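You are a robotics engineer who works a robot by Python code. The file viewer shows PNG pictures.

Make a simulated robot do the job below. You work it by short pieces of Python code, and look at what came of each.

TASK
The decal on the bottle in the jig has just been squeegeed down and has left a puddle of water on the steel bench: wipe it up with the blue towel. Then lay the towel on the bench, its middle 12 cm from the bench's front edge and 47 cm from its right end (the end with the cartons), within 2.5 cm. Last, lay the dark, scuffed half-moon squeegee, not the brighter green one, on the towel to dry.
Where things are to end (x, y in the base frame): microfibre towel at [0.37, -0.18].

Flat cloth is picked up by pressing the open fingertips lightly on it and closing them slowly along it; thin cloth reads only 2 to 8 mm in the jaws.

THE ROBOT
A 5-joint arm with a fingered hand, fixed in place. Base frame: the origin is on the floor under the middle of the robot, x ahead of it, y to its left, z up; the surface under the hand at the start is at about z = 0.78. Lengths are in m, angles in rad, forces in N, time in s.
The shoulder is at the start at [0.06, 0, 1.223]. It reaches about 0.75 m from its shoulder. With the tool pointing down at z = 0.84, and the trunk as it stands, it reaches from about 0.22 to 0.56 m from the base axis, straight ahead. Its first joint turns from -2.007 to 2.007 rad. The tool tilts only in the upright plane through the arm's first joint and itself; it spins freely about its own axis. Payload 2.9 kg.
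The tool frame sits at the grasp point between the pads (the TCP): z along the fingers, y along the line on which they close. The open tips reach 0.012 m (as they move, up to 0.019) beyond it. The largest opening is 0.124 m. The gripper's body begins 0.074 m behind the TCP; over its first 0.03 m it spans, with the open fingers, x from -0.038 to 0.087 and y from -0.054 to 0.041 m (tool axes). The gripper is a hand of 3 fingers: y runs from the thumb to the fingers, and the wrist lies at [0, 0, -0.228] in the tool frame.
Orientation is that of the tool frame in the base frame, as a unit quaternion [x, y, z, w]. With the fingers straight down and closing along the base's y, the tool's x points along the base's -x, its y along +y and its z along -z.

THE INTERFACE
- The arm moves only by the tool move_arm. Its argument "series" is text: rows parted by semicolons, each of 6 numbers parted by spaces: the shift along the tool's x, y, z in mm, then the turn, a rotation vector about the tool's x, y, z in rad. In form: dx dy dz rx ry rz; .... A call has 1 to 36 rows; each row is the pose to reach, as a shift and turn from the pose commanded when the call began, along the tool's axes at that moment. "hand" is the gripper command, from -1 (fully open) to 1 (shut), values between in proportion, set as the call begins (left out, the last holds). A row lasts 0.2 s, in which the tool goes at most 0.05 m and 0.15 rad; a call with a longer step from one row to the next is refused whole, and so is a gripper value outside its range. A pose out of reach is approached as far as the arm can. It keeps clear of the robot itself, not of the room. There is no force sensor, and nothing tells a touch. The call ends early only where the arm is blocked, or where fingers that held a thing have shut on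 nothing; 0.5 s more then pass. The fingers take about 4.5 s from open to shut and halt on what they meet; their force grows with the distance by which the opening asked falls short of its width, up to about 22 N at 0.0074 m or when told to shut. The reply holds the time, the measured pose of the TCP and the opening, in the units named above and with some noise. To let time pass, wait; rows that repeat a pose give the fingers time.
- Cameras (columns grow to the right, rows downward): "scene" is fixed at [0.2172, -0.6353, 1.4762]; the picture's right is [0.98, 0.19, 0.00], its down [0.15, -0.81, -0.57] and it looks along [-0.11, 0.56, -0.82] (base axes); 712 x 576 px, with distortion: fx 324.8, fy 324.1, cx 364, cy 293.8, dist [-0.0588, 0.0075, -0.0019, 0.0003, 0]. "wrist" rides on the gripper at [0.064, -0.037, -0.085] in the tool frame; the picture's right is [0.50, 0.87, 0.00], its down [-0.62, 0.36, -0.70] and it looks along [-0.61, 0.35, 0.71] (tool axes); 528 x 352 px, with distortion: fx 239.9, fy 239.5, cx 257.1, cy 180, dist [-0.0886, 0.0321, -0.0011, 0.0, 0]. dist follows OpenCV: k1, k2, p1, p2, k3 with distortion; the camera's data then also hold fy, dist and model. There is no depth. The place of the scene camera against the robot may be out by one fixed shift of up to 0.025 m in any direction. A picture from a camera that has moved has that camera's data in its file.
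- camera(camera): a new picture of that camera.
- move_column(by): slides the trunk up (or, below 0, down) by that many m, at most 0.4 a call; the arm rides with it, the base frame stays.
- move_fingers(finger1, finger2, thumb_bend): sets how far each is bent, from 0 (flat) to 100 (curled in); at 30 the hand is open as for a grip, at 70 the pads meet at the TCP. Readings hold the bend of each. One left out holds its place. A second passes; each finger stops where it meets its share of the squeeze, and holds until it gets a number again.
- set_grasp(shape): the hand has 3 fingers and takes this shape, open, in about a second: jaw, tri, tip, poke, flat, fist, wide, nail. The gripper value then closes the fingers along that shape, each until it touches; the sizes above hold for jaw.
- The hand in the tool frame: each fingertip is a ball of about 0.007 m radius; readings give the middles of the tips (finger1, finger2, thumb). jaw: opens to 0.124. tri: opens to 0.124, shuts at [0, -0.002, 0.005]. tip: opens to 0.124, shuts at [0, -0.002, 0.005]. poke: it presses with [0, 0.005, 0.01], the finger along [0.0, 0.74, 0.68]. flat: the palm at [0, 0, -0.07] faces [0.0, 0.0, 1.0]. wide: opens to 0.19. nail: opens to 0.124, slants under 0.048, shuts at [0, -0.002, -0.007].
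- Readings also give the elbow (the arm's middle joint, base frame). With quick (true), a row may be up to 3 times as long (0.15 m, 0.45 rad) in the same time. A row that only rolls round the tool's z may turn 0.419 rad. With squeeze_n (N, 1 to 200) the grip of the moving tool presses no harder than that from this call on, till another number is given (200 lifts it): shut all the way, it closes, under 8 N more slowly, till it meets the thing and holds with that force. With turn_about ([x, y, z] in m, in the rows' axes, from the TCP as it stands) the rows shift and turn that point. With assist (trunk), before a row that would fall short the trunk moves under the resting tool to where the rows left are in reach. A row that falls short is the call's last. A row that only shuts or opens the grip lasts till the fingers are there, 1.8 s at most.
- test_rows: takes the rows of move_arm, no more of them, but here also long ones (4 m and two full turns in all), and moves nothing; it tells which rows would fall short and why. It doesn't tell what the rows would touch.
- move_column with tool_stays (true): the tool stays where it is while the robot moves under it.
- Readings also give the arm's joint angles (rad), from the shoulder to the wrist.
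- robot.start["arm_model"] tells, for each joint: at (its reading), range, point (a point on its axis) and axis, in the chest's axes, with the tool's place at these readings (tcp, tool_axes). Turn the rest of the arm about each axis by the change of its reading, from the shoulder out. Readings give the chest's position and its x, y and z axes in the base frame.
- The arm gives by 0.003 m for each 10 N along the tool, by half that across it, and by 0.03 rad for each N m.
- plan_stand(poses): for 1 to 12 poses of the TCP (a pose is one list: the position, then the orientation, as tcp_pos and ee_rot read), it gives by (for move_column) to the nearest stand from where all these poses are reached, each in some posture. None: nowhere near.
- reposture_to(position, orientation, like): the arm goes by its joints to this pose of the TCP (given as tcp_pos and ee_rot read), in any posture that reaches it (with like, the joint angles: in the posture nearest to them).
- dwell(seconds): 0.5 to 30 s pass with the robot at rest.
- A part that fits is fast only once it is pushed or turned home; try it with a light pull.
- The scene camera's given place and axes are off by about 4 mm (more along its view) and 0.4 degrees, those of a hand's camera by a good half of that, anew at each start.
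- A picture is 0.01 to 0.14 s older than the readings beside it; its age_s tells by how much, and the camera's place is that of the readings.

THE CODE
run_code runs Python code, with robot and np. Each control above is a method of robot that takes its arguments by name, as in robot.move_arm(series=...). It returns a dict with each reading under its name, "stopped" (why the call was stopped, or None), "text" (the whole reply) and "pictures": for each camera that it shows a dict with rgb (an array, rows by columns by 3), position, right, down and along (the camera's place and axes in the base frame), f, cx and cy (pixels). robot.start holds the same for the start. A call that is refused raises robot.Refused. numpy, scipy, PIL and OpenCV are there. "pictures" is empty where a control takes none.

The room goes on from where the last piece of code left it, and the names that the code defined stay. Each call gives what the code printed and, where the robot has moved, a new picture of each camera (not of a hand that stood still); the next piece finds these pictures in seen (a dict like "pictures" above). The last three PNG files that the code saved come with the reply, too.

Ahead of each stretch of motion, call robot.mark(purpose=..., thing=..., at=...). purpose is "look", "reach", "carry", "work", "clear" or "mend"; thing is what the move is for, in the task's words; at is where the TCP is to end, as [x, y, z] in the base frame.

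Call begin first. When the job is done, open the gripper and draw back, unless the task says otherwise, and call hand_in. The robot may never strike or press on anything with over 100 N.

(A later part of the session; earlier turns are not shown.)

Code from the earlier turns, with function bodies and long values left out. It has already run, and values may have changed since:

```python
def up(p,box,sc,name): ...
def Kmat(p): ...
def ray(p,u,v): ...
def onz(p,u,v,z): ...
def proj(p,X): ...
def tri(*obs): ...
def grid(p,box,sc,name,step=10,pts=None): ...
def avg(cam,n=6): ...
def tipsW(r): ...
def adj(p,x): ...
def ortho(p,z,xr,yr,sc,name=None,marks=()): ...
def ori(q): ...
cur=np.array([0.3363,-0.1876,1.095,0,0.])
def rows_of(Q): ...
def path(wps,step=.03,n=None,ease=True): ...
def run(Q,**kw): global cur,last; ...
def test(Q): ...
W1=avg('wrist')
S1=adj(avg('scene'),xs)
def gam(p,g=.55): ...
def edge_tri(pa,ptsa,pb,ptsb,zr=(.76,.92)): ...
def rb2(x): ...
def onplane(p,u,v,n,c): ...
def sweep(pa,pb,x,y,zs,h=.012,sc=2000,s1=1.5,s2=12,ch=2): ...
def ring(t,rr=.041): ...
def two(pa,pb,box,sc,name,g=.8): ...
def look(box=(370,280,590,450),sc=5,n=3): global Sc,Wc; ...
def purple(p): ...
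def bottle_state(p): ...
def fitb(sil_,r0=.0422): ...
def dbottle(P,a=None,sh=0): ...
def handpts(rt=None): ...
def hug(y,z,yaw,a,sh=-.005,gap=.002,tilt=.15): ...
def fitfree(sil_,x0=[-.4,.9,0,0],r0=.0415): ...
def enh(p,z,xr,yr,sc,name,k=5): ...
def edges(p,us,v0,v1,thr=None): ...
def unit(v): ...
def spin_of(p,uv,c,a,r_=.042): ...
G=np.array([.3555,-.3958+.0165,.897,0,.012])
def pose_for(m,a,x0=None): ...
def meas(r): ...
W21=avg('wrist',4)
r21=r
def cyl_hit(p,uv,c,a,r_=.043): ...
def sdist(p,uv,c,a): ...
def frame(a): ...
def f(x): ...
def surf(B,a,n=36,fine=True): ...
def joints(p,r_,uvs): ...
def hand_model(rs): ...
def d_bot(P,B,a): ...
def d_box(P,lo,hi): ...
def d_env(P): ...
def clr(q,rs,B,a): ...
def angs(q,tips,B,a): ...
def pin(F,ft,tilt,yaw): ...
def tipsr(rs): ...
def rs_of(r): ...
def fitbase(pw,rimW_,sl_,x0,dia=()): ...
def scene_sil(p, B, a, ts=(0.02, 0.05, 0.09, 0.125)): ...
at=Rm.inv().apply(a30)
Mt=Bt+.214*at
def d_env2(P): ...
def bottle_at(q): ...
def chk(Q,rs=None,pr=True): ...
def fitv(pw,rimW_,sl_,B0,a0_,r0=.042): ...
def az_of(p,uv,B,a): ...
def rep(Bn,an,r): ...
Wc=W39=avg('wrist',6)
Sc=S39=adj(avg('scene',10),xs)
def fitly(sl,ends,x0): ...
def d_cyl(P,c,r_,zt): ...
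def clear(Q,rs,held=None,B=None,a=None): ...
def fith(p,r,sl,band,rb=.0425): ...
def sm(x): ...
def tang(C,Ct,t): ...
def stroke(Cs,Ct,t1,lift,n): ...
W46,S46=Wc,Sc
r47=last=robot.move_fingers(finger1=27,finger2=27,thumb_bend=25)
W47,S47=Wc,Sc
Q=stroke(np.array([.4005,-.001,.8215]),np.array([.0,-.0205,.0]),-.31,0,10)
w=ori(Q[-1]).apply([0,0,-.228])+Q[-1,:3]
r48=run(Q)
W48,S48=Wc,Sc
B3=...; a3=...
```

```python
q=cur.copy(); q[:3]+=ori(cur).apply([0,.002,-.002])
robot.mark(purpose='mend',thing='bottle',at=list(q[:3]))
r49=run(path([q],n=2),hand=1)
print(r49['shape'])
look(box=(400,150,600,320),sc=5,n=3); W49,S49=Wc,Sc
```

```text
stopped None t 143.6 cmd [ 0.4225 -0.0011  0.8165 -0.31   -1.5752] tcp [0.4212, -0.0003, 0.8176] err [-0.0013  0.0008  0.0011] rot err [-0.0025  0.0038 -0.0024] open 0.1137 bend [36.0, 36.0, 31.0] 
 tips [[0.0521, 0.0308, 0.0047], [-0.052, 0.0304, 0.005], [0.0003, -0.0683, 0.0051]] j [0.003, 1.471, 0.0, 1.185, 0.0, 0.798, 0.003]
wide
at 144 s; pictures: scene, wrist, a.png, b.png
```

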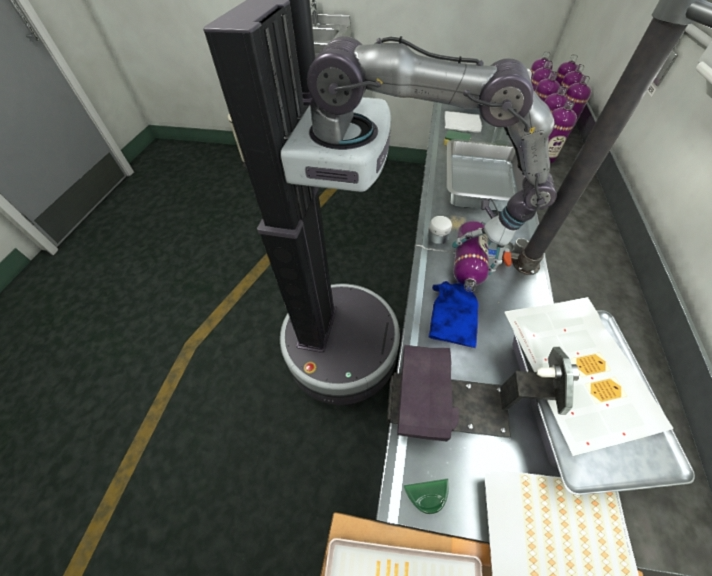

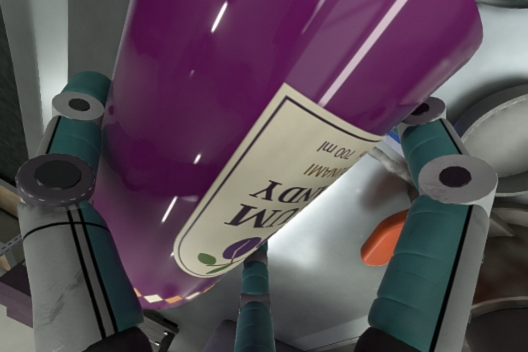

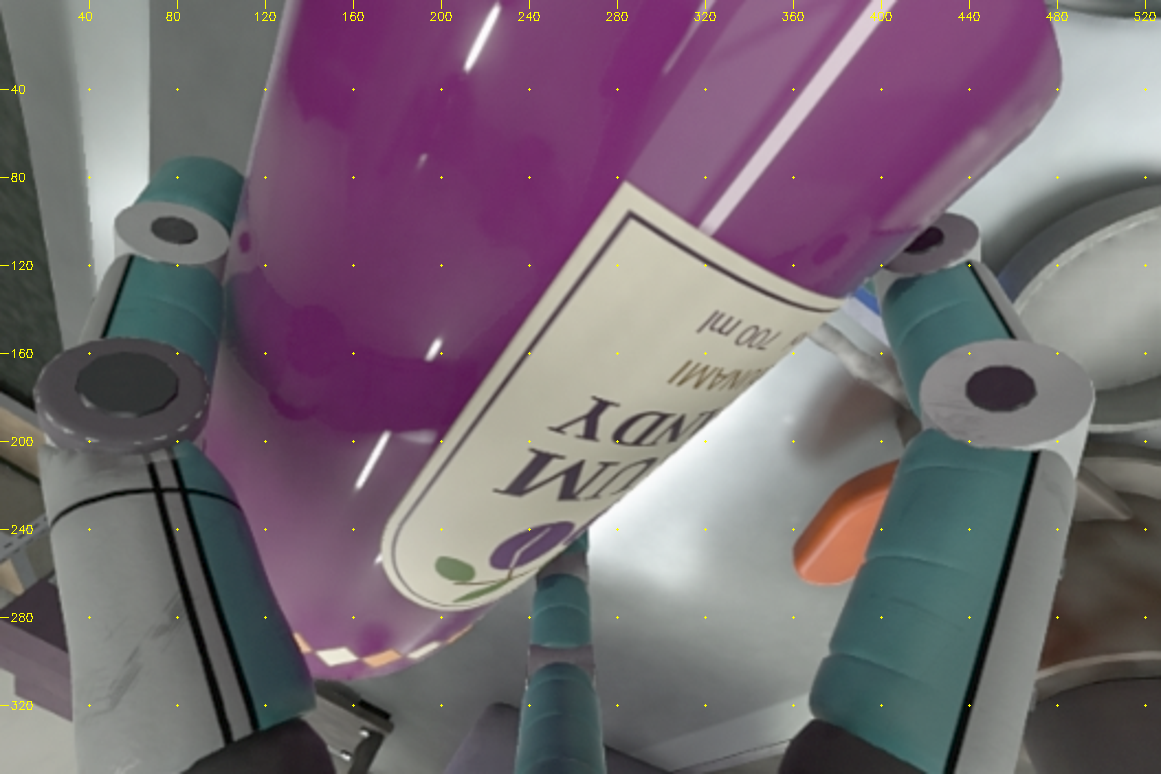

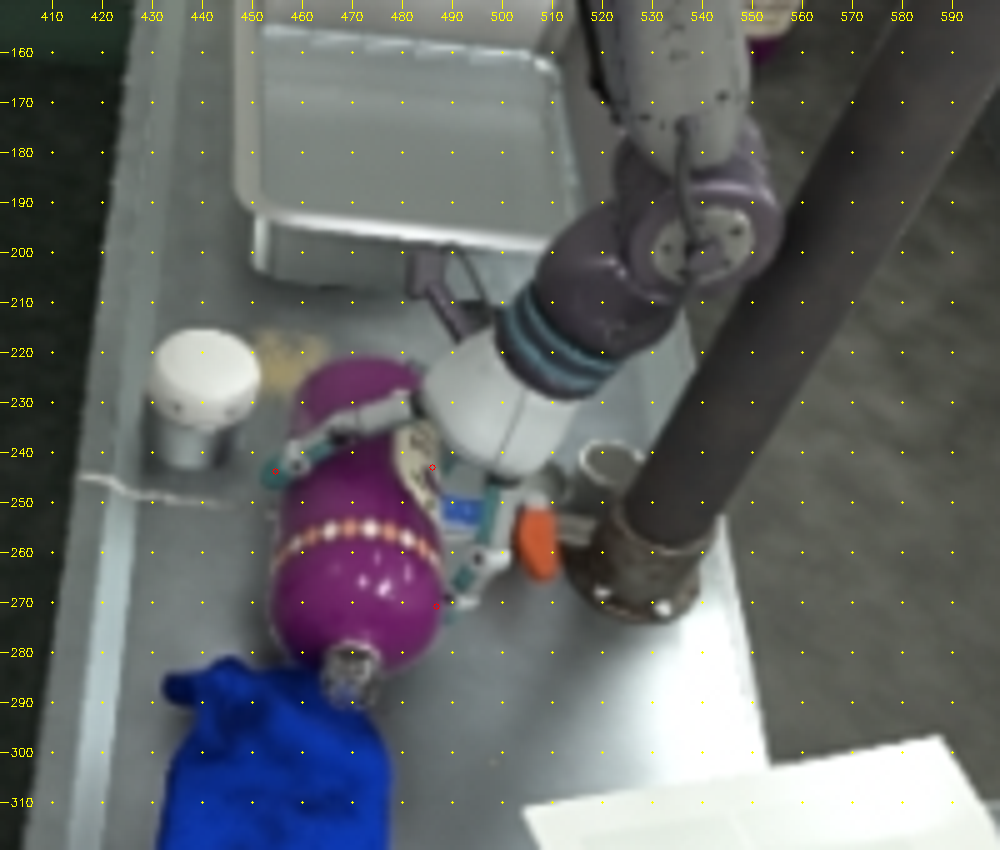

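```python
r50=run(np.array([cur]),hand=1)
t=np.array(r50['fingertips']); sep=(t[0,1]+t[1,1])/2-t[2,1]; print(sep)
if sep>.0945:
    r50=run(np.array([cur]*4)); t=np.array(r50['fingertips']); sep=(t[0,1]+t[1,1])/2-t[2,1]; print(sep)
assert sep<.0955
Ct=np.array([.001,t[2,1]+.045,.002]); held=(Ct+np.array([.087,0,0]),np.array([-1.,0,0]))
Q=stroke(np.array([.402,-.001,.8212]),Ct,.30,.004,8)
res=clear(Q[1:-1],rs_of(r50),held=held)
robot.mark(purpose='mend',thing='bottle',at=list(Q[-1,:3]))
r51=run(Q)
look(box=(400,190,560,320),sc=6,n=3); W51,S51=Wc,Sc
```

```text
stopped None t 144.3 cmd [ 0.4225 -0.0011  0.8165 -0.31   -1.5752] tcp [0.4229, -0.0002, 0.817] err [0.0004 0.0009 0.0005] rot err [-0.0025  0.001  -0.0024] open 0.1047 bend [39.0, 40.0, 32.0] 
 tips [[0.048, 0.0277, 0.0037], [-0.0454, 0.0265, 0.0051], [0.0003, -0.0698, 0.0041]] j [0.003, 1.471, 0.0, 1.183, 0.0, 0.796, 0.003]
0.0969
stopped None t 145.4 cmd [ 0.4225 -0.0011  0.8165 -0.31   -1.5752] tcp [0.4229, -0.0007, 0.8171] err [0.0004 0.0004 0.0006] rot err [-0.0011 -0.0004 -0.0026] open 0.0906 bend [45.0, 45.0, 35.0] 
 tips [[0.0386, 0.0219, 0.0051], [-0.039, 0.022, 0.0054], [-0.0003, -0.0693, 0.0037]] j [0.005, 1.47, 0.0, 1.189, 0.0, 0.791, 0.0]
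0.09125
[0.3988 0.     0.822 ] [ 0.4246 -0.0022  0.8303  0.3    -1.5781] [0.0011 0.0003 0.0023 0.1031 0.0005]
{('BOT', 'jar'): np.float64(9.9), ('BOT', 'bench'): np.float64(1.7), ('BOT', 'towel'): np.float64(0.7), ('BOT', 'sq'): np.float64(8.8)}
stopped None t 147.5 cmd [ 0.4246 -0.0022  0.8303  0.3    -1.5781] tcp [0.4235, -0.0026, 0.8324] err [-0.0011 -0.0004  0.0021] rot err [-0.0006 -0.0024  0.0015] open 0.09 bend [46.0, 46.0, 35.0] 
 tips [[0.0384, 0.0217, 0.0059], [-0.038, 0.021, 0.0061], [-0.0001, -0.0699, 0.0025]] j [0.01, 1.271, 0.0, 1.995, 0.0, -0.428, -0.003]
at 148 s; pictures: scene, wrist, a.png, b.png
```

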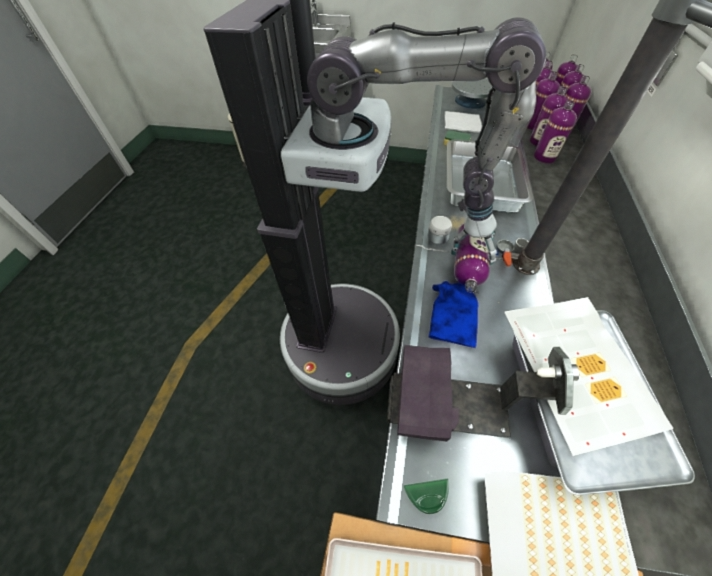

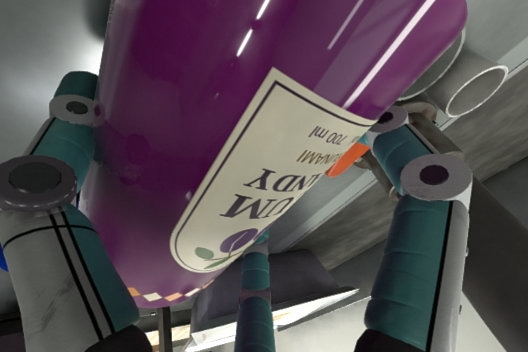

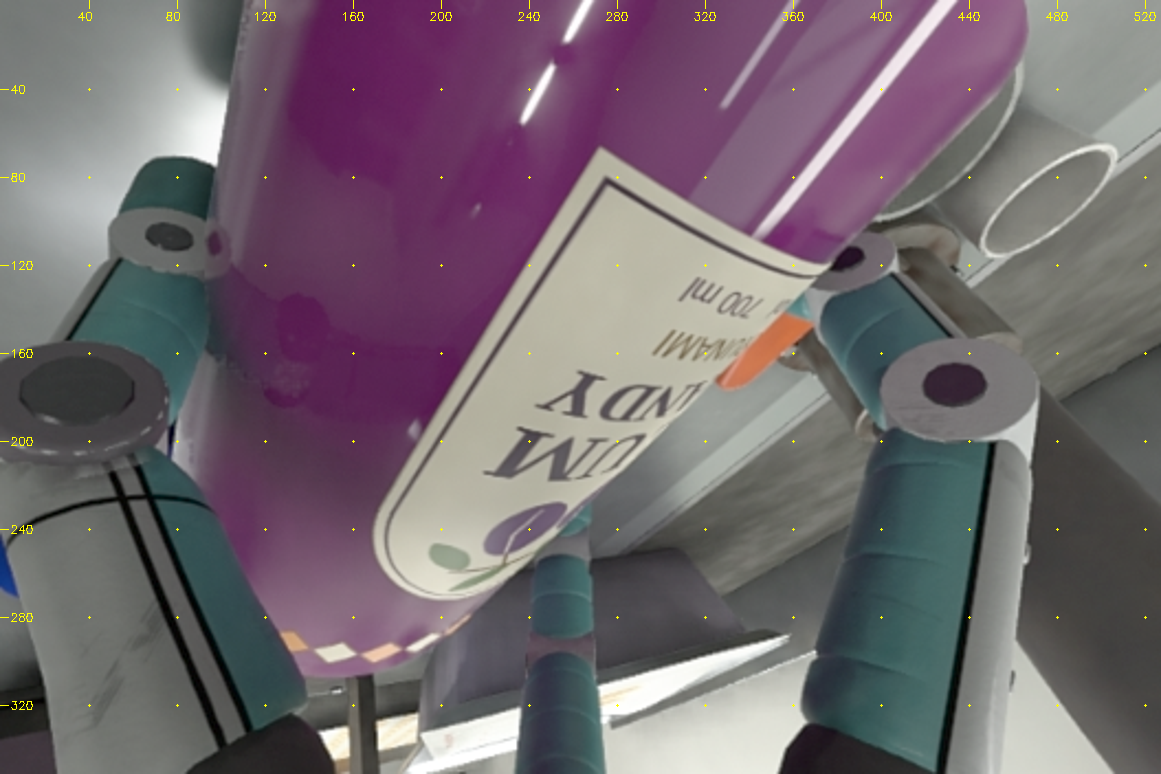

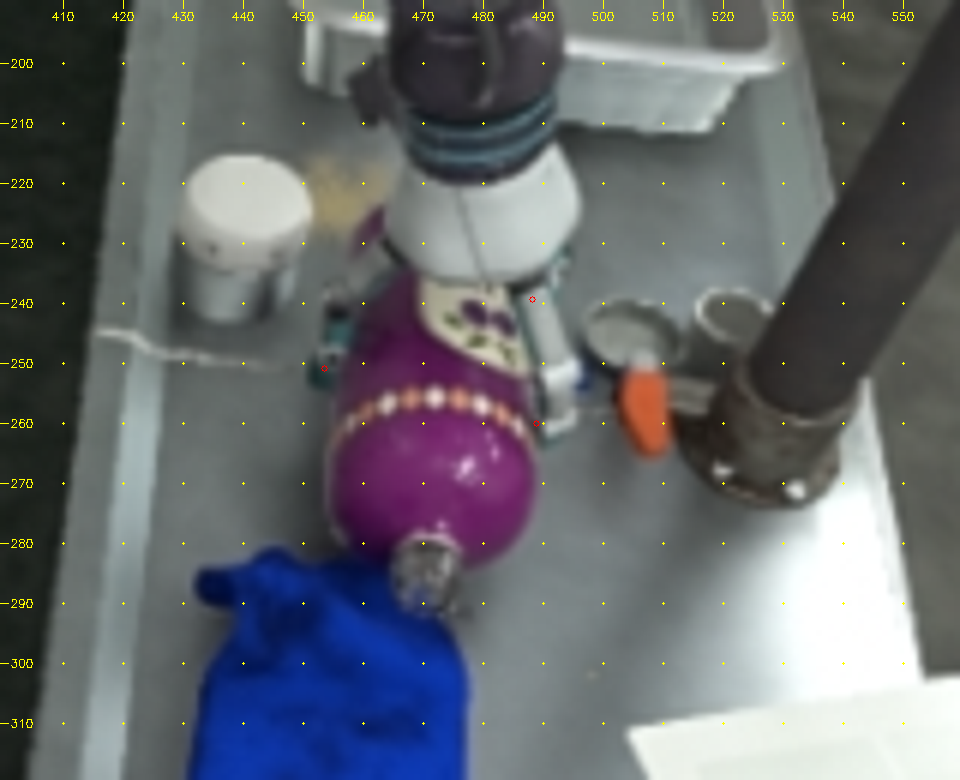

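```python
robot.mark(purpose='mend',thing='bottle',at=list(cur[:3]))
r52=last=robot.move_fingers(finger1=42,finger2=42,thumb_bend=24)
print(r52['bend'],r52['fingertips'],r52['tcp_pos'],r52['stopped'],r52['clock'])
look(box=(400,190,560,320),sc=6,n=3); W52,S52=Wc,Sc
two(S51,S52,(430,210,540,305),5,'b.png')
```

```text
[42.0, 41.0, 31.0] [[0.044, 0.025, 0.0049], [-0.0448, 0.0252, 0.0063], [0.0002, -0.0746, 0.002]] [0.4245, -0.0014, 0.8318] None 148.9
at 149 s; pictures: scene, wrist, a.png, b.png
```

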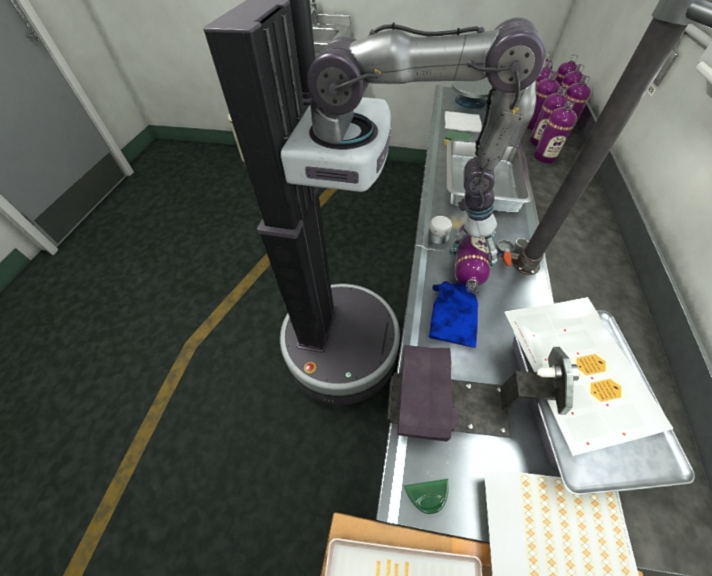

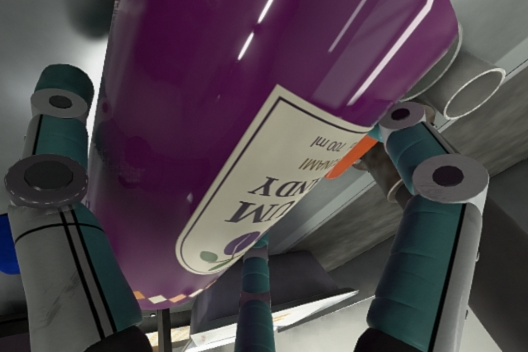

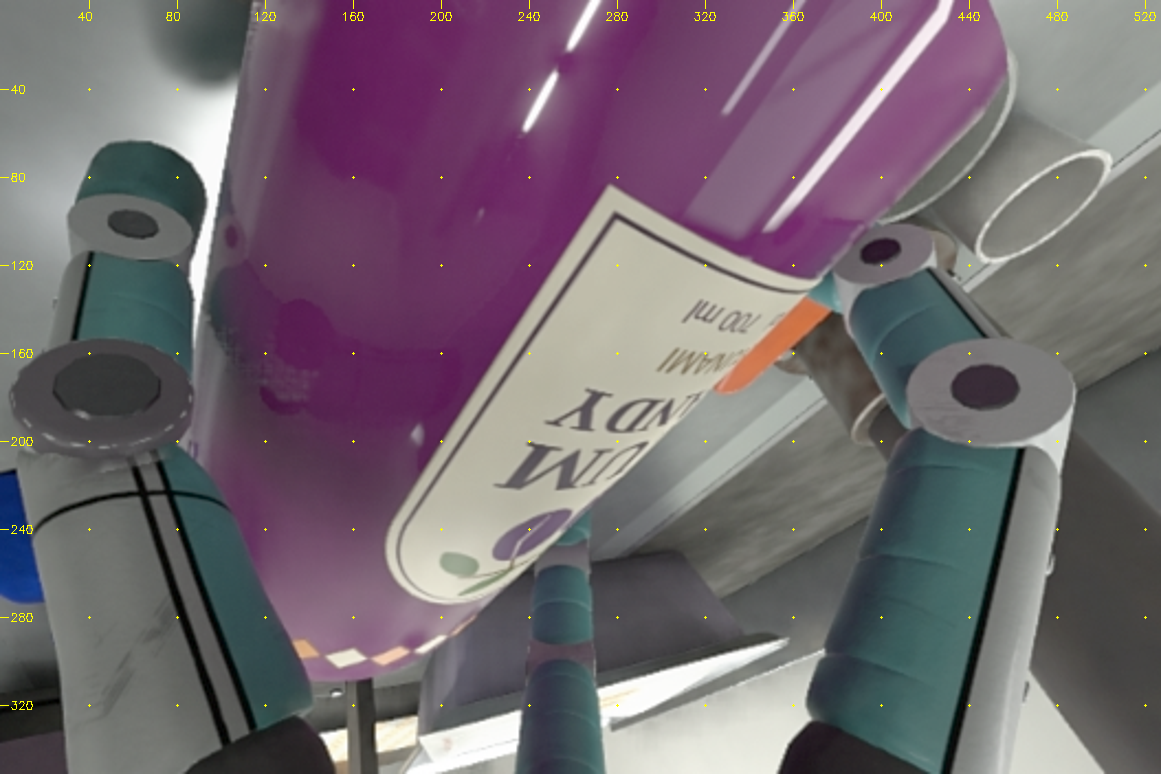

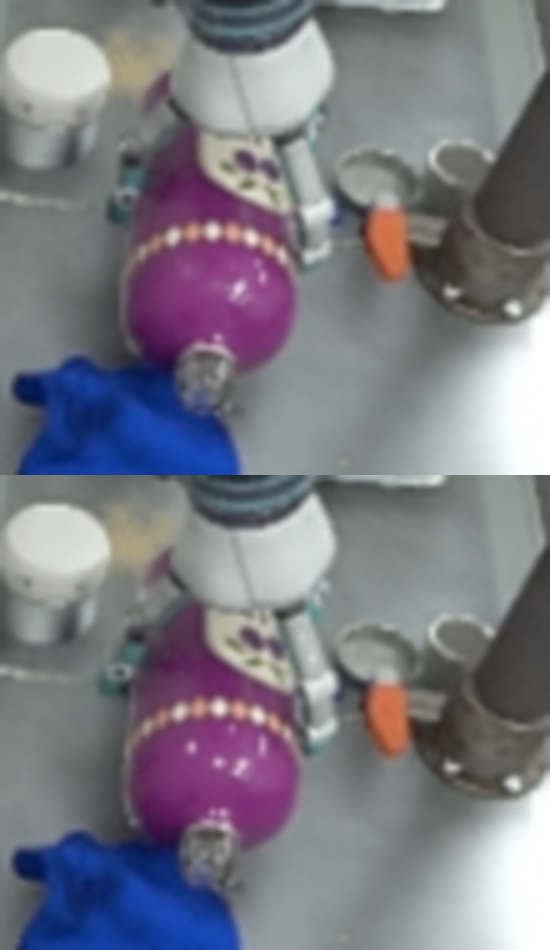

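```python
B3,a3,bt3,at3=fith(W52,r52,[(W52,114,3),(W52,102,65),(W52,90,140),(W52,450,46),(W52,420,76),(W52,360,138),(W52,300,200),(W52,235,266)],[(137,295),(157,298),(177,297)])
for uv in [(277,83),(235,150)]: print(spin_of(W52,uv,B3,a3,.0425),(cyl_hit(W52,uv,B3,a3,.0425)-B3)@a3)
Q=stroke(np.array([.4025,-.002,.8215]),np.array([-.002,-.019,-.002]),-.29,0,7)
res=clear(Q,[.0735]*3,B=np.array([.4025,.085,.8215]),a=np.array([0,-1.,0]))
w=ori(Q[-1]).apply([0,0,-.228])+Q[-1,:3]; print(w); assert w[0]<.491
robot.mark(purpose='mend',thing='bottle',at=list(Q[-1,:3]))
r53=run(Q,hand=-.42)
look(box=(400,150,600,320),sc=5,n=3); W53,S53=Wc,Sc
```

```text
B [0.4027 0.0861 0.8209] a [-0.0178 -0.999   0.0412] Bt [ 0.0874 -0.0246  0.0037] at [-0.9992  0.0016 -0.0408] Ct [ 0.0004 -0.0244  0.0001] [-0.7 -0.1  0.5 -0.1 -0.3 -0.2  0.1  0.8  0.8 -0.  -0.7  0.1 -1.4]
-18.927584836314505 0.03753587655256273
-18.916789576789128 0.05422424725670138
[ 0.4059 -0.004   0.8266] [ 0.4201 -0.      0.8142 -0.29   -1.5723] [0.0011 0.0007 0.0036 0.1008 0.001 ]
{('body', 'pole'): np.float64(2.8), ('f1', 'bench'): np.float64(14.8), ('f1', 'bottle'): np.float64(5.6), ('f2', 'bench'): np.float64(14.8), ('f2', 'bottle'): np.float64(5.2), ('th', 'bottle'): np.float64(0.3)}
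[ 0.4853 -0.0001  1.0326]
stopped None t 150.8 cmd [ 0.4201 -0.      0.8142 -0.29   -1.5723] tcp [0.4191, 0.0004, 0.8151] err [-0.001   0.0004  0.0009] rot err [-0.0016  0.001   0.0003] open 0.1362 bend [24.0, 25.0, 21.0] 
 tips [[0.064, 0.0372, 0.0018], [-0.0645, 0.0374, 0.0025], [0.0, -0.0747, 0.0021]] j [0.002, 1.459, 0.0, 1.234, 0.0, 0.738, -0.002]
at 151 s; pictures: scene, wrist, a.png, b.png
```

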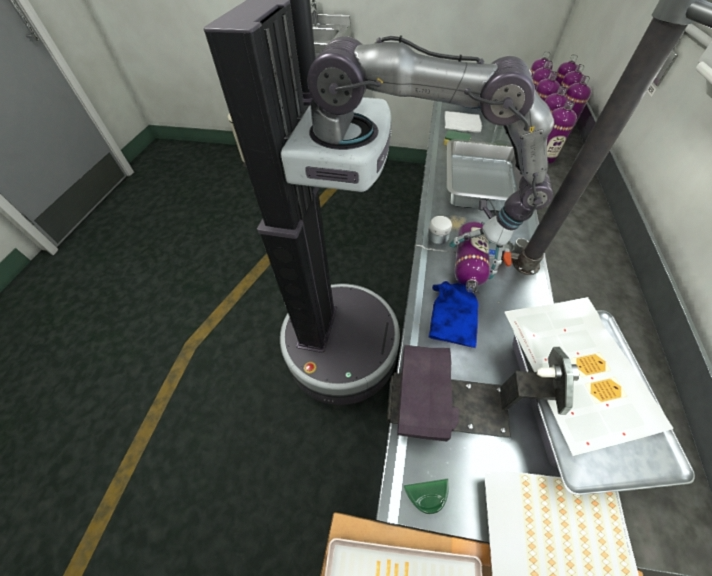

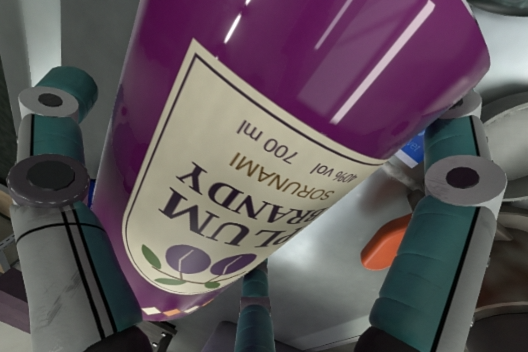

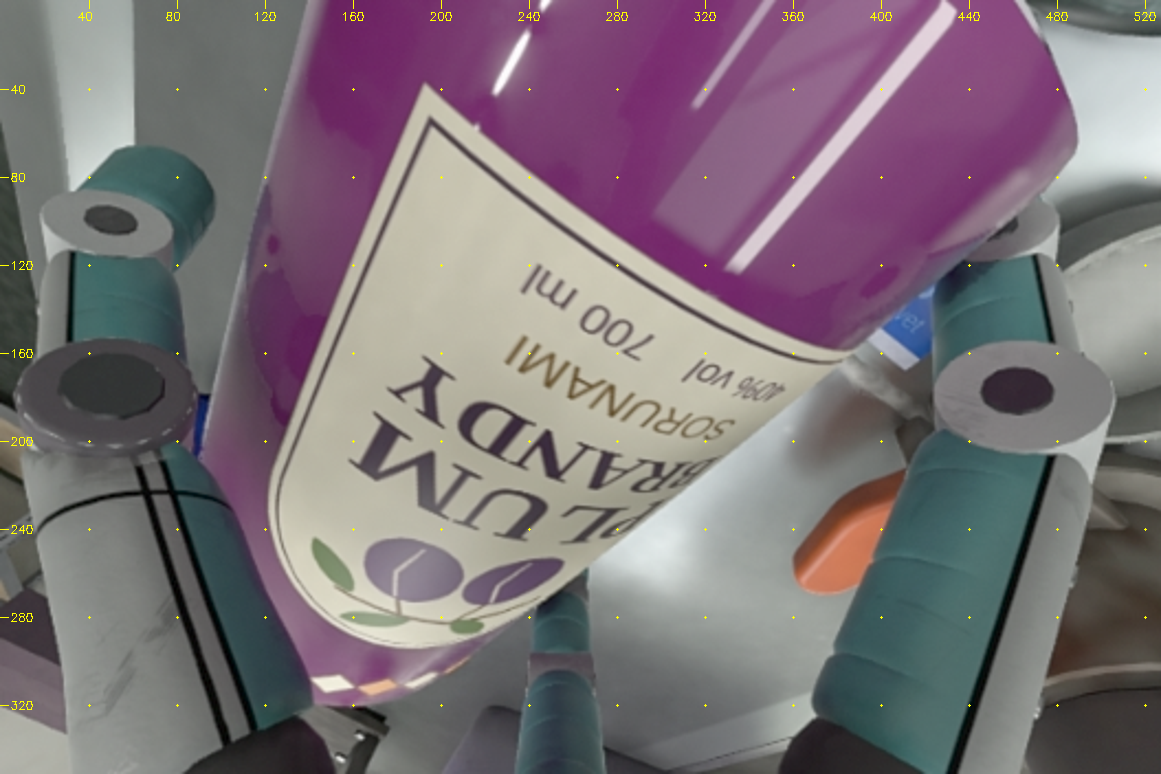

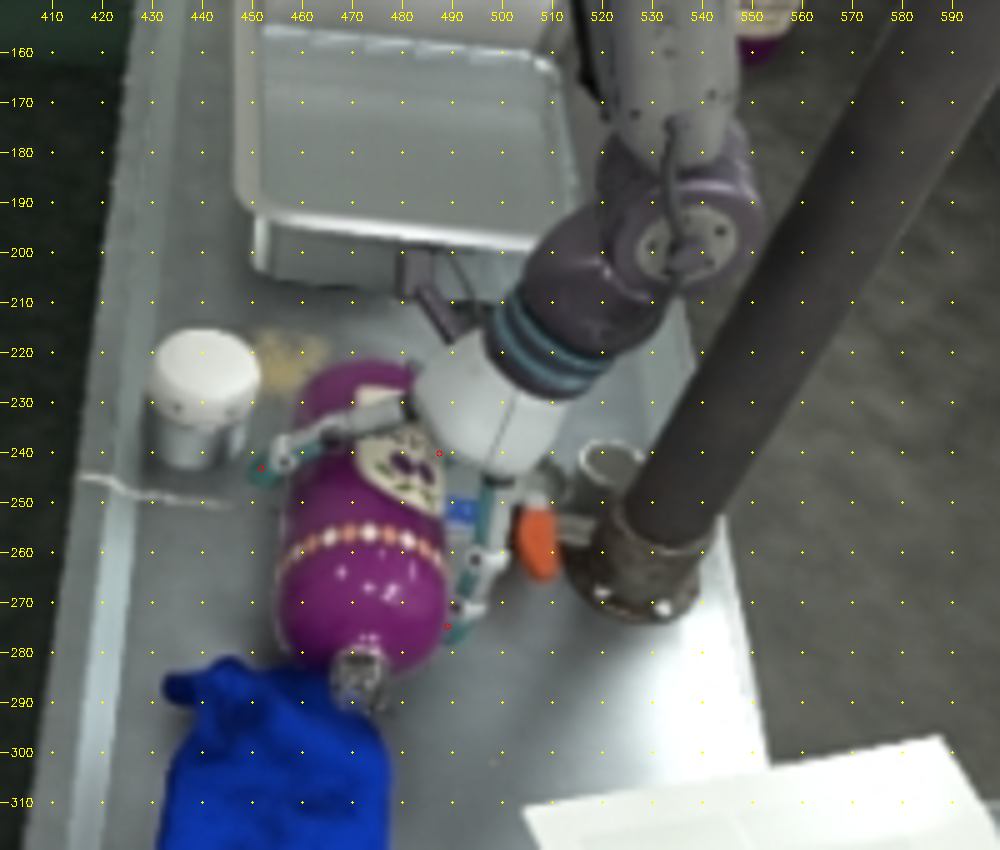

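```python
robot.mark(purpose='mend',thing='bottle',at=list(cur[:3]))
r54=run(np.array([cur]),hand=1)
t=np.array(r54['fingertips']); sep=(t[0,1]+t[1,1])/2-t[2,1]; print(sep)
look(box=(400,150,600,320),sc=5,n=4); W54,S54=Wc,Sc
grid(gam(W21,.7),(0,0,528,352),2.2,'c.png',step=40)
```

```text
stopped None t 154.0 cmd [ 0.4201 -0.      0.8142 -0.29   -1.5723] tcp [0.4191, 0.0006, 0.8142] err [-0.001   0.0006  0.    ] rot err [-0.0002 -0.0032  0.0001] open 0.099 bend [42.0, 42.0, 36.0] 
 tips [[0.0436, 0.0254, 0.0059], [-0.0434, 0.0255, 0.0075], [-0.0003, -0.0656, 0.0031]] j [0.0, 1.457, 0.0, 1.241, 0.0, 0.728, 0.0]
0.09105
at 154 s; pictures: scene, wrist, a.png, b.png, c.png
```

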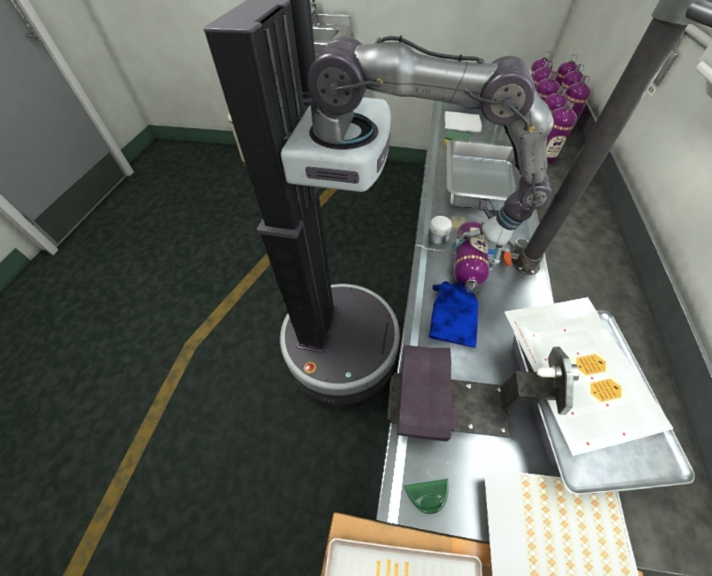

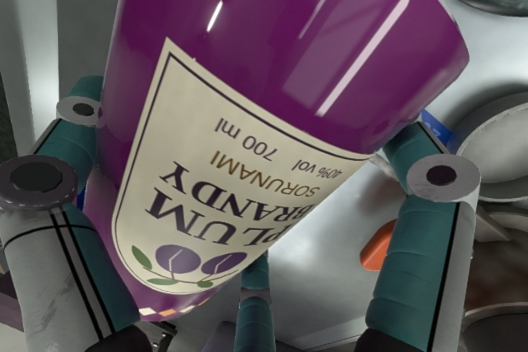

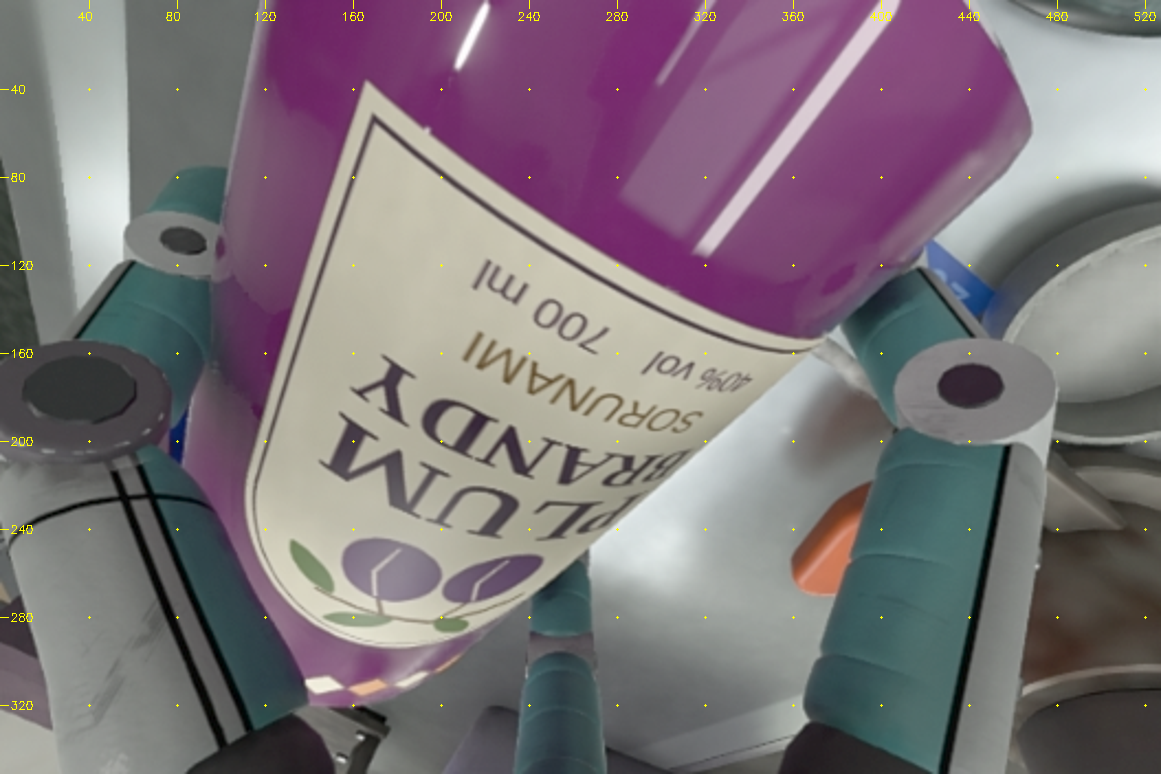

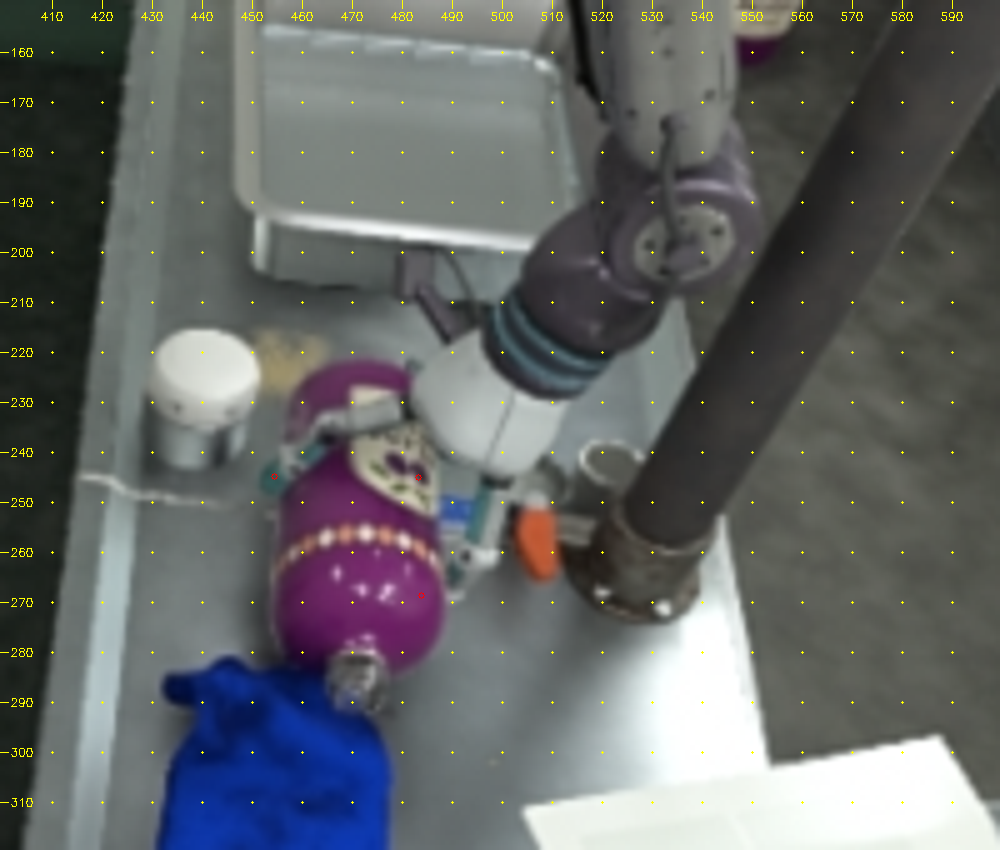

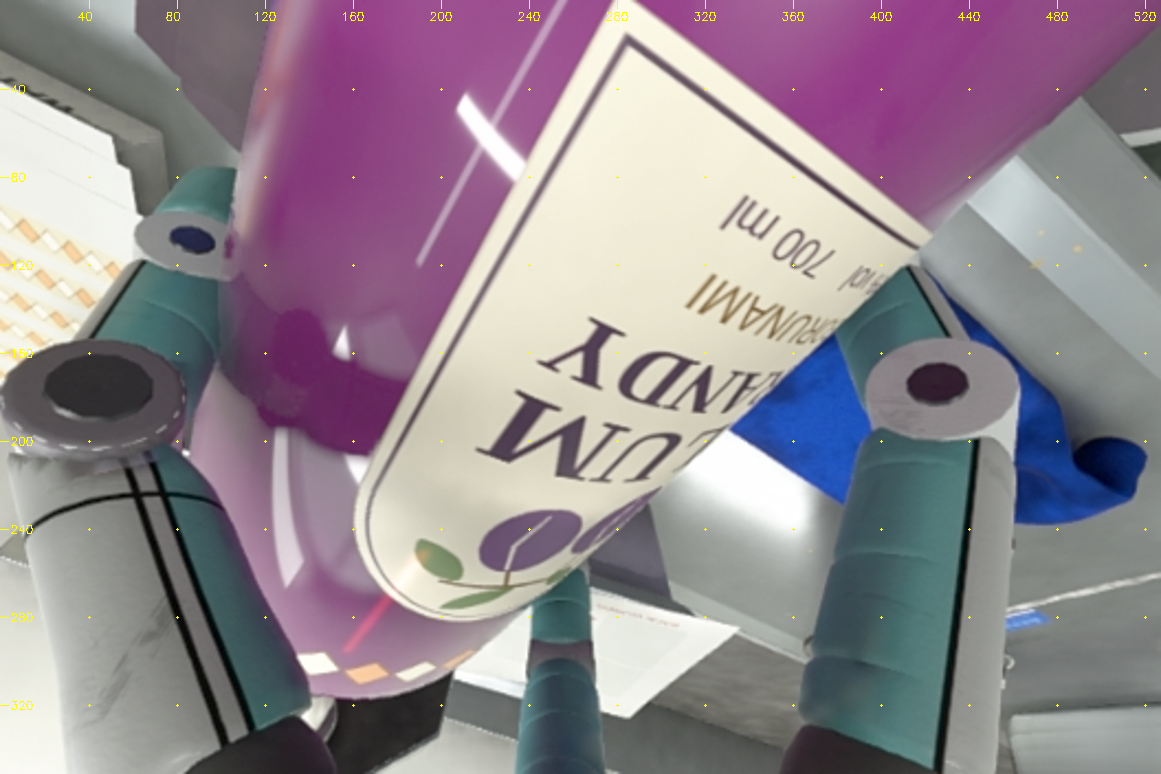

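```python
B3,a3,bt3,at3=fith(W54,r54,[(W54,118,3),(W54,106,62),(W54,84,192),(W54,456,79),(W54,420,113),(W54,360,168),(W54,300,223),(W54,235,276)],[(146,310),(166,312)])
for uv in [(166,36),(140,115),(117,195)]: print(spin_of(W54,uv,B3,a3,.0425),(cyl_hit(W54,uv,B3,a3,.0425)-B3)@a3)
print('old Mt',Mt,at,G)
_=fith(W21,r21,[(W21,123,3),(W21,109,65),(W21,88,185),(W21,520,16),(W21,465,68),(W21,420,110),(W21,340,187),(W21,290,236),(W21,235,277)],[(144,301),(166,305),(189,305)])
print('mouth in scene',onz(S54,471.3,287,.8215))
grid(S54,(445,250,500,305),14,'a.png',step=5)
```

```text
B [0.4018 0.0835 0.824 ] a [-0.0068 -0.9993  0.0378] Bt [ 0.0829 -0.0195 -0.0045] at [-0.9993 -0.0158 -0.0345] Ct [-0.0041 -0.0209 -0.0075] [-0.5 -0.2  0.7 -0.4 -0.2  0.   0.6 -0.1 -0.2  0.2 -0.5 -1.2]
-18.433006158391333 0.03665319447275196
-18.970306056594303 0.05362878122066479
-19.363644110503245 0.08161690153379128
old Mt [0.0259 0.0251 0.17  ] [0.1163 0.0788 0.9901] [ 0.3555 -0.3793  0.897   0.      0.012 ]
B [ 0.2502 -0.4019  0.8918] a [0.9877 0.0207 0.1548] Bt [ 0.0958 -0.0206 -0.002 ] at [-0.9989 -0.0062 -0.0462] Ct [ 0.0089 -0.0212 -0.006 ] [-0.7 -0.1  0.7 -0.6 -0.3 -0.3  0.3  1.4 -0.8 -0.  -0.3  0.4 -0.2 -1.5]
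mouth in scene [ 0.4019 -0.1287  0.8215]
at 154 s; pictures: a.png
```

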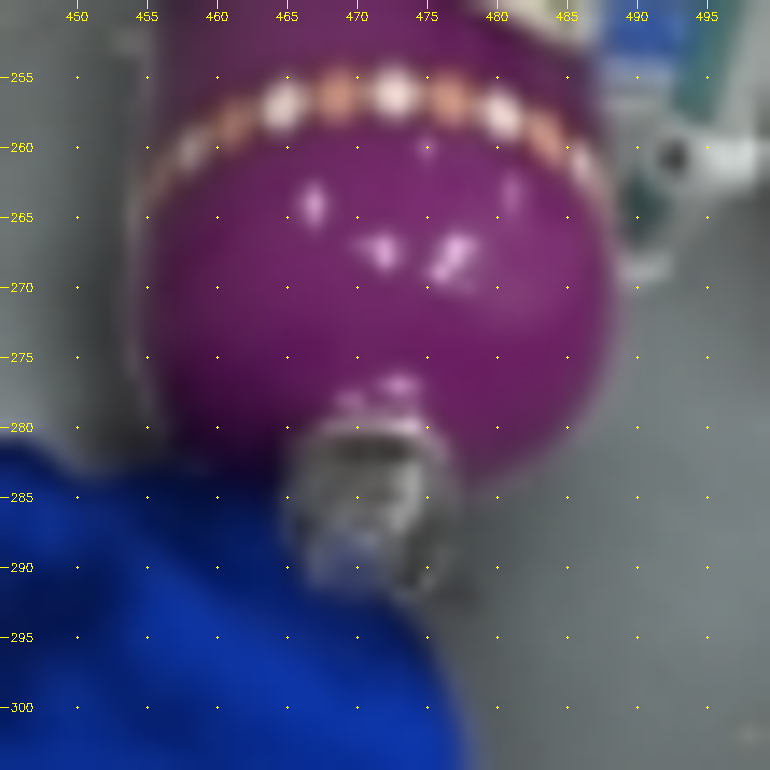

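```python
Mt=np.array([-.131,-.020,-.002]); at=np.array([-1.,0,0]); Bt=Mt-.214*at
PT=np.array([.4838,-.389,.942]); ap=unit([1,.048,.25])
P0=pose_for(PT-.009*ap,[1,.045,.185]); P1=pose_for(PT+.012*ap,[1,.045,.22]); P2=pose_for(PT+.0255*ap,[1,.045,.27]); print(P0,P1,P2)
wps=[[.415,-.012,.865,-.2,-1.56],[.395,-.12,.945,0,-1.1],[.365,-.28,.965,.15,-.35],P0+[-.006,.008,.035,-.02,-.02],P0]
Q=path(wps,n=30); print(np.abs(np.diff(Q,axis=0)).max(0))
c=chk(Q); test(Q)
```

```text
[ 0.3468 -0.3763  0.9091  0.314   0.0213] [ 0.3684 -0.3755  0.9095  0.3518  0.0144] [ 0.3835 -0.3751  0.9062  0.4117  0.0022]
[0.0056 0.0185 0.0143 0.0283 0.0866]
[ 0.4191 -0.0018  0.8267 -0.2689 -1.5715] [ 0.4   -0.133  0.834] [-0. -1. -0.] -0.007 0.004
[ 0.4178 -0.0045  0.8407 -0.2451 -1.569 ] [ 0.399 -0.136  0.847] [ 0. -1. -0.] -0.007 0.01
[ 0.4163 -0.0082  0.855  -0.2198 -1.5646] [ 0.398 -0.139  0.86 ] [ 0.01 -1.   -0.01] -0.005 0.018
[ 0.4146 -0.0132  0.8676 -0.1945 -1.5582] [ 0.397 -0.145  0.872] [ 0.01 -1.   -0.01] -0.001 0.026
[ 0.4126 -0.0207  0.8797 -0.1684 -1.5391] [ 0.397 -0.152  0.883] [ 0.03 -1.   -0.02] 0.005 0.035
[ 0.4103 -0.0311  0.8923 -0.141  -1.5017] [ 0.4   -0.163  0.894] [ 0.07 -1.   -0.02] 0.012 0.047
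[ 0.4078 -0.0445  0.905  -0.1128 -1.4465] [ 0.404 -0.177  0.905] [ 0.12 -0.99 -0.03] 0.02 0.06
[ 0.4051 -0.0604  0.9171 -0.0845 -1.3759] [ 0.411 -0.193  0.917] [ 0.19 -0.98 -0.03] 0.033 0.075
[ 0.4021 -0.0781  0.9281 -0.0568 -1.2941] [ 0.419 -0.21   0.928] [ 0.27 -0.96 -0.03] 0.052 0.092
[ 0.3991 -0.0966  0.9372 -0.0306 -1.2075] [ 0.427 -0.226  0.937] [ 0.36 -0.93 -0.02] 0.059 0.103
[ 0.396  -0.1146  0.9436 -0.0069 -1.1242] [ 0.435 -0.241  0.945] [ 0.43 -0.9  -0.  ] 0.057 0.096
[ 0.3929 -0.1314  0.9475  0.0137 -1.0487] [ 0.441 -0.255  0.951] [ 0.5  -0.87  0.01] 0.054 0.09
[ 0.3899 -0.1481  0.9509  0.0316 -0.971 ] [ 0.447 -0.267  0.956] [ 0.56 -0.83  0.03] 0.054 0.086
[ 0.387  -0.1649  0.9541  0.0472 -0.8912] [ 0.454 -0.279  0.961] [ 0.63 -0.78  0.04] 0.056 0.083
[ 0.3841 -0.1817  0.957   0.0614 -0.8101] [ 0.46  -0.29   0.966] [ 0.69 -0.72  0.06] 0.058 0.082
[ 0.3811 -0.1985  0.9594  0.0746 -0.7286] [ 0.465 -0.3    0.971] [ 0.74 -0.66  0.07] 0.048 0.083
[ 0.3781 -0.2152  0.9615  0.0877 -0.6475] [ 0.47  -0.31   0.975] [ 0.79 -0.6   0.09] 0.039 0.086
[ 0.375  -0.2319  0.9631  0.1014 -0.5679] [ 0.474 -0.319  0.978] [ 0.84 -0.53  0.1 ] 0.033 0.089
[ 0.3717 -0.2484  0.9642  0.1162 -0.4905] [ 0.477 -0.327  0.982] [ 0.88 -0.47  0.11] 0.029 0.087
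[ 0.3683 -0.2649  0.9648  0.1328 -0.4161] [ 0.479 -0.335  0.984] [ 0.91 -0.4   0.13] 0.027 0.087
[ 0.3648 -0.2811  0.965   0.1513 -0.3454] [ 0.48  -0.343  0.986] [ 0.93 -0.33  0.14] 0.027 0.088
[ 0.3601 -0.2986  0.9641  0.1751 -0.271 ] [ 0.479 -0.351  0.988] [ 0.95 -0.26  0.15] 0.029 0.089
[ 0.3545 -0.317   0.962   0.2029 -0.1946] [ 0.477 -0.36   0.988] [ 0.97 -0.18  0.16] 0.031 0.08
[ 0.3492 -0.3342  0.9587  0.231  -0.1247] [ 0.474 -0.368  0.986] [ 0.98 -0.11  0.17] 0.035 0.069
[ 0.3449 -0.3488  0.9547  0.2562 -0.0674] [ 0.472 -0.375  0.983] [ 0.98 -0.05  0.17] 0.038 0.063
[ 0.342  -0.3599  0.9501  0.2767 -0.026 ] [ 0.47  -0.38   0.979] [ 0.98 -0.01  0.17] 0.04 0.058
[ 0.3409 -0.3673  0.9452  0.2916 -0.0017] [ 0.469 -0.384  0.975] [0.98 0.02 0.17] 0.035 0.054
[ 0.3416 -0.3716  0.9368  0.3015  0.0104] [ 0.47  -0.386  0.967] [0.98 0.03 0.18] 0.027 0.045
[ 0.3441 -0.3746  0.9227  0.3087  0.0183] [ 0.472 -0.388  0.953] [0.98 0.04 0.18] 0.013 0.031
[ 0.3468 -0.3763  0.9091  0.314   0.0213] [ 0.475 -0.389  0.94 ] [0.98 0.04 0.18] -0.001 0.017
every row is in reach
fingertips at the last pose, as now bent (base frame): [[0.305, -0.355, 0.89], [0.39, -0.351, 0.905], [0.347, -0.44, 0.923]]
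at 154 s; pictures: scene, wrist
```

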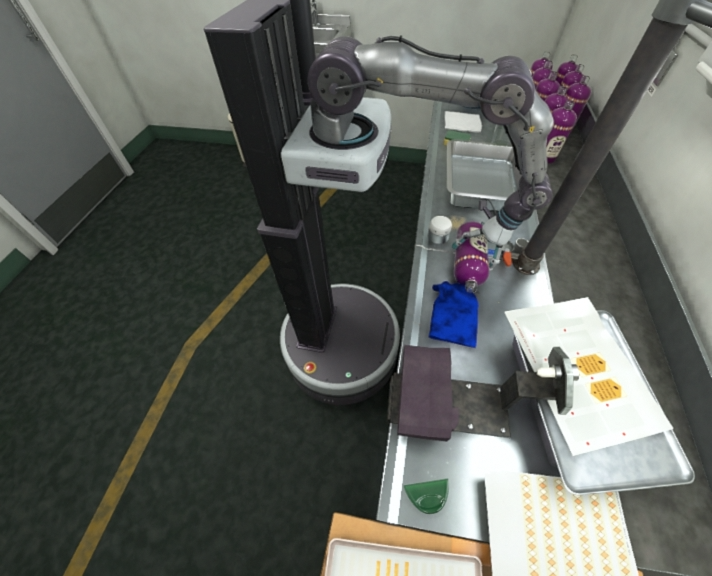

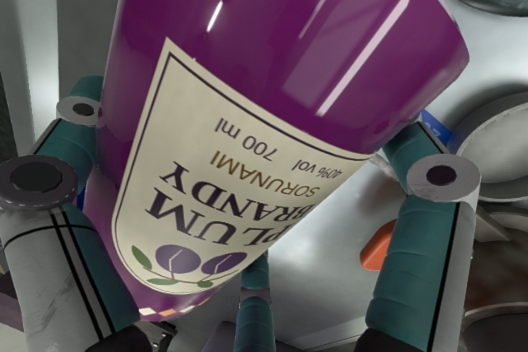

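```python
res=clear(Q[:8],rs_of(r54),held=(Bt,at)); assert min(v for k,v in res.items())>.003
robot.mark(purpose='mend',thing='bottle',at=list(P2[:3]))
r55=run(Q)
look(box=(370,300,600,460),sc=5,n=6); W55,S55=Wc,Sc
Bq,aq=bottle_at(cur)
grid(Sc,(480,335,580,410),10,'c.png',step=5,pts=np.array([Bq+.214*aq,PT,Bq+.183*aq]))
```

```text
{('body', 'pole'): np.float64(8.5), ('BOT', 'jar'): np.float64(10.1), ('BOT', 'bench'): np.float64(12.3), ('BOT', 'towel'): np.float64(4.0), ('BOT', 'sq'): np.float64(19.0)}
stopped None t 161.2 cmd [ 0.3468 -0.3763  0.9091  0.314   0.0213] tcp [0.348, -0.375, 0.9109] err [0.0012 0.0013 0.0018] rot err [ 0.003  -0.0013 -0.0006] open 0.0989 bend [42.0, 42.0, 36.0] 
 tips [[0.0436, 0.0254, 0.0059], [-0.0434, 0.0255, 0.0075], [-0.0003, -0.0656, 0.0031]] j [0.916, 1.119, 0.0, 1.599, 0.0, 0.112, -2.508]
at 161 s; pictures: scene, wrist, a.png, b.png, c.png
```

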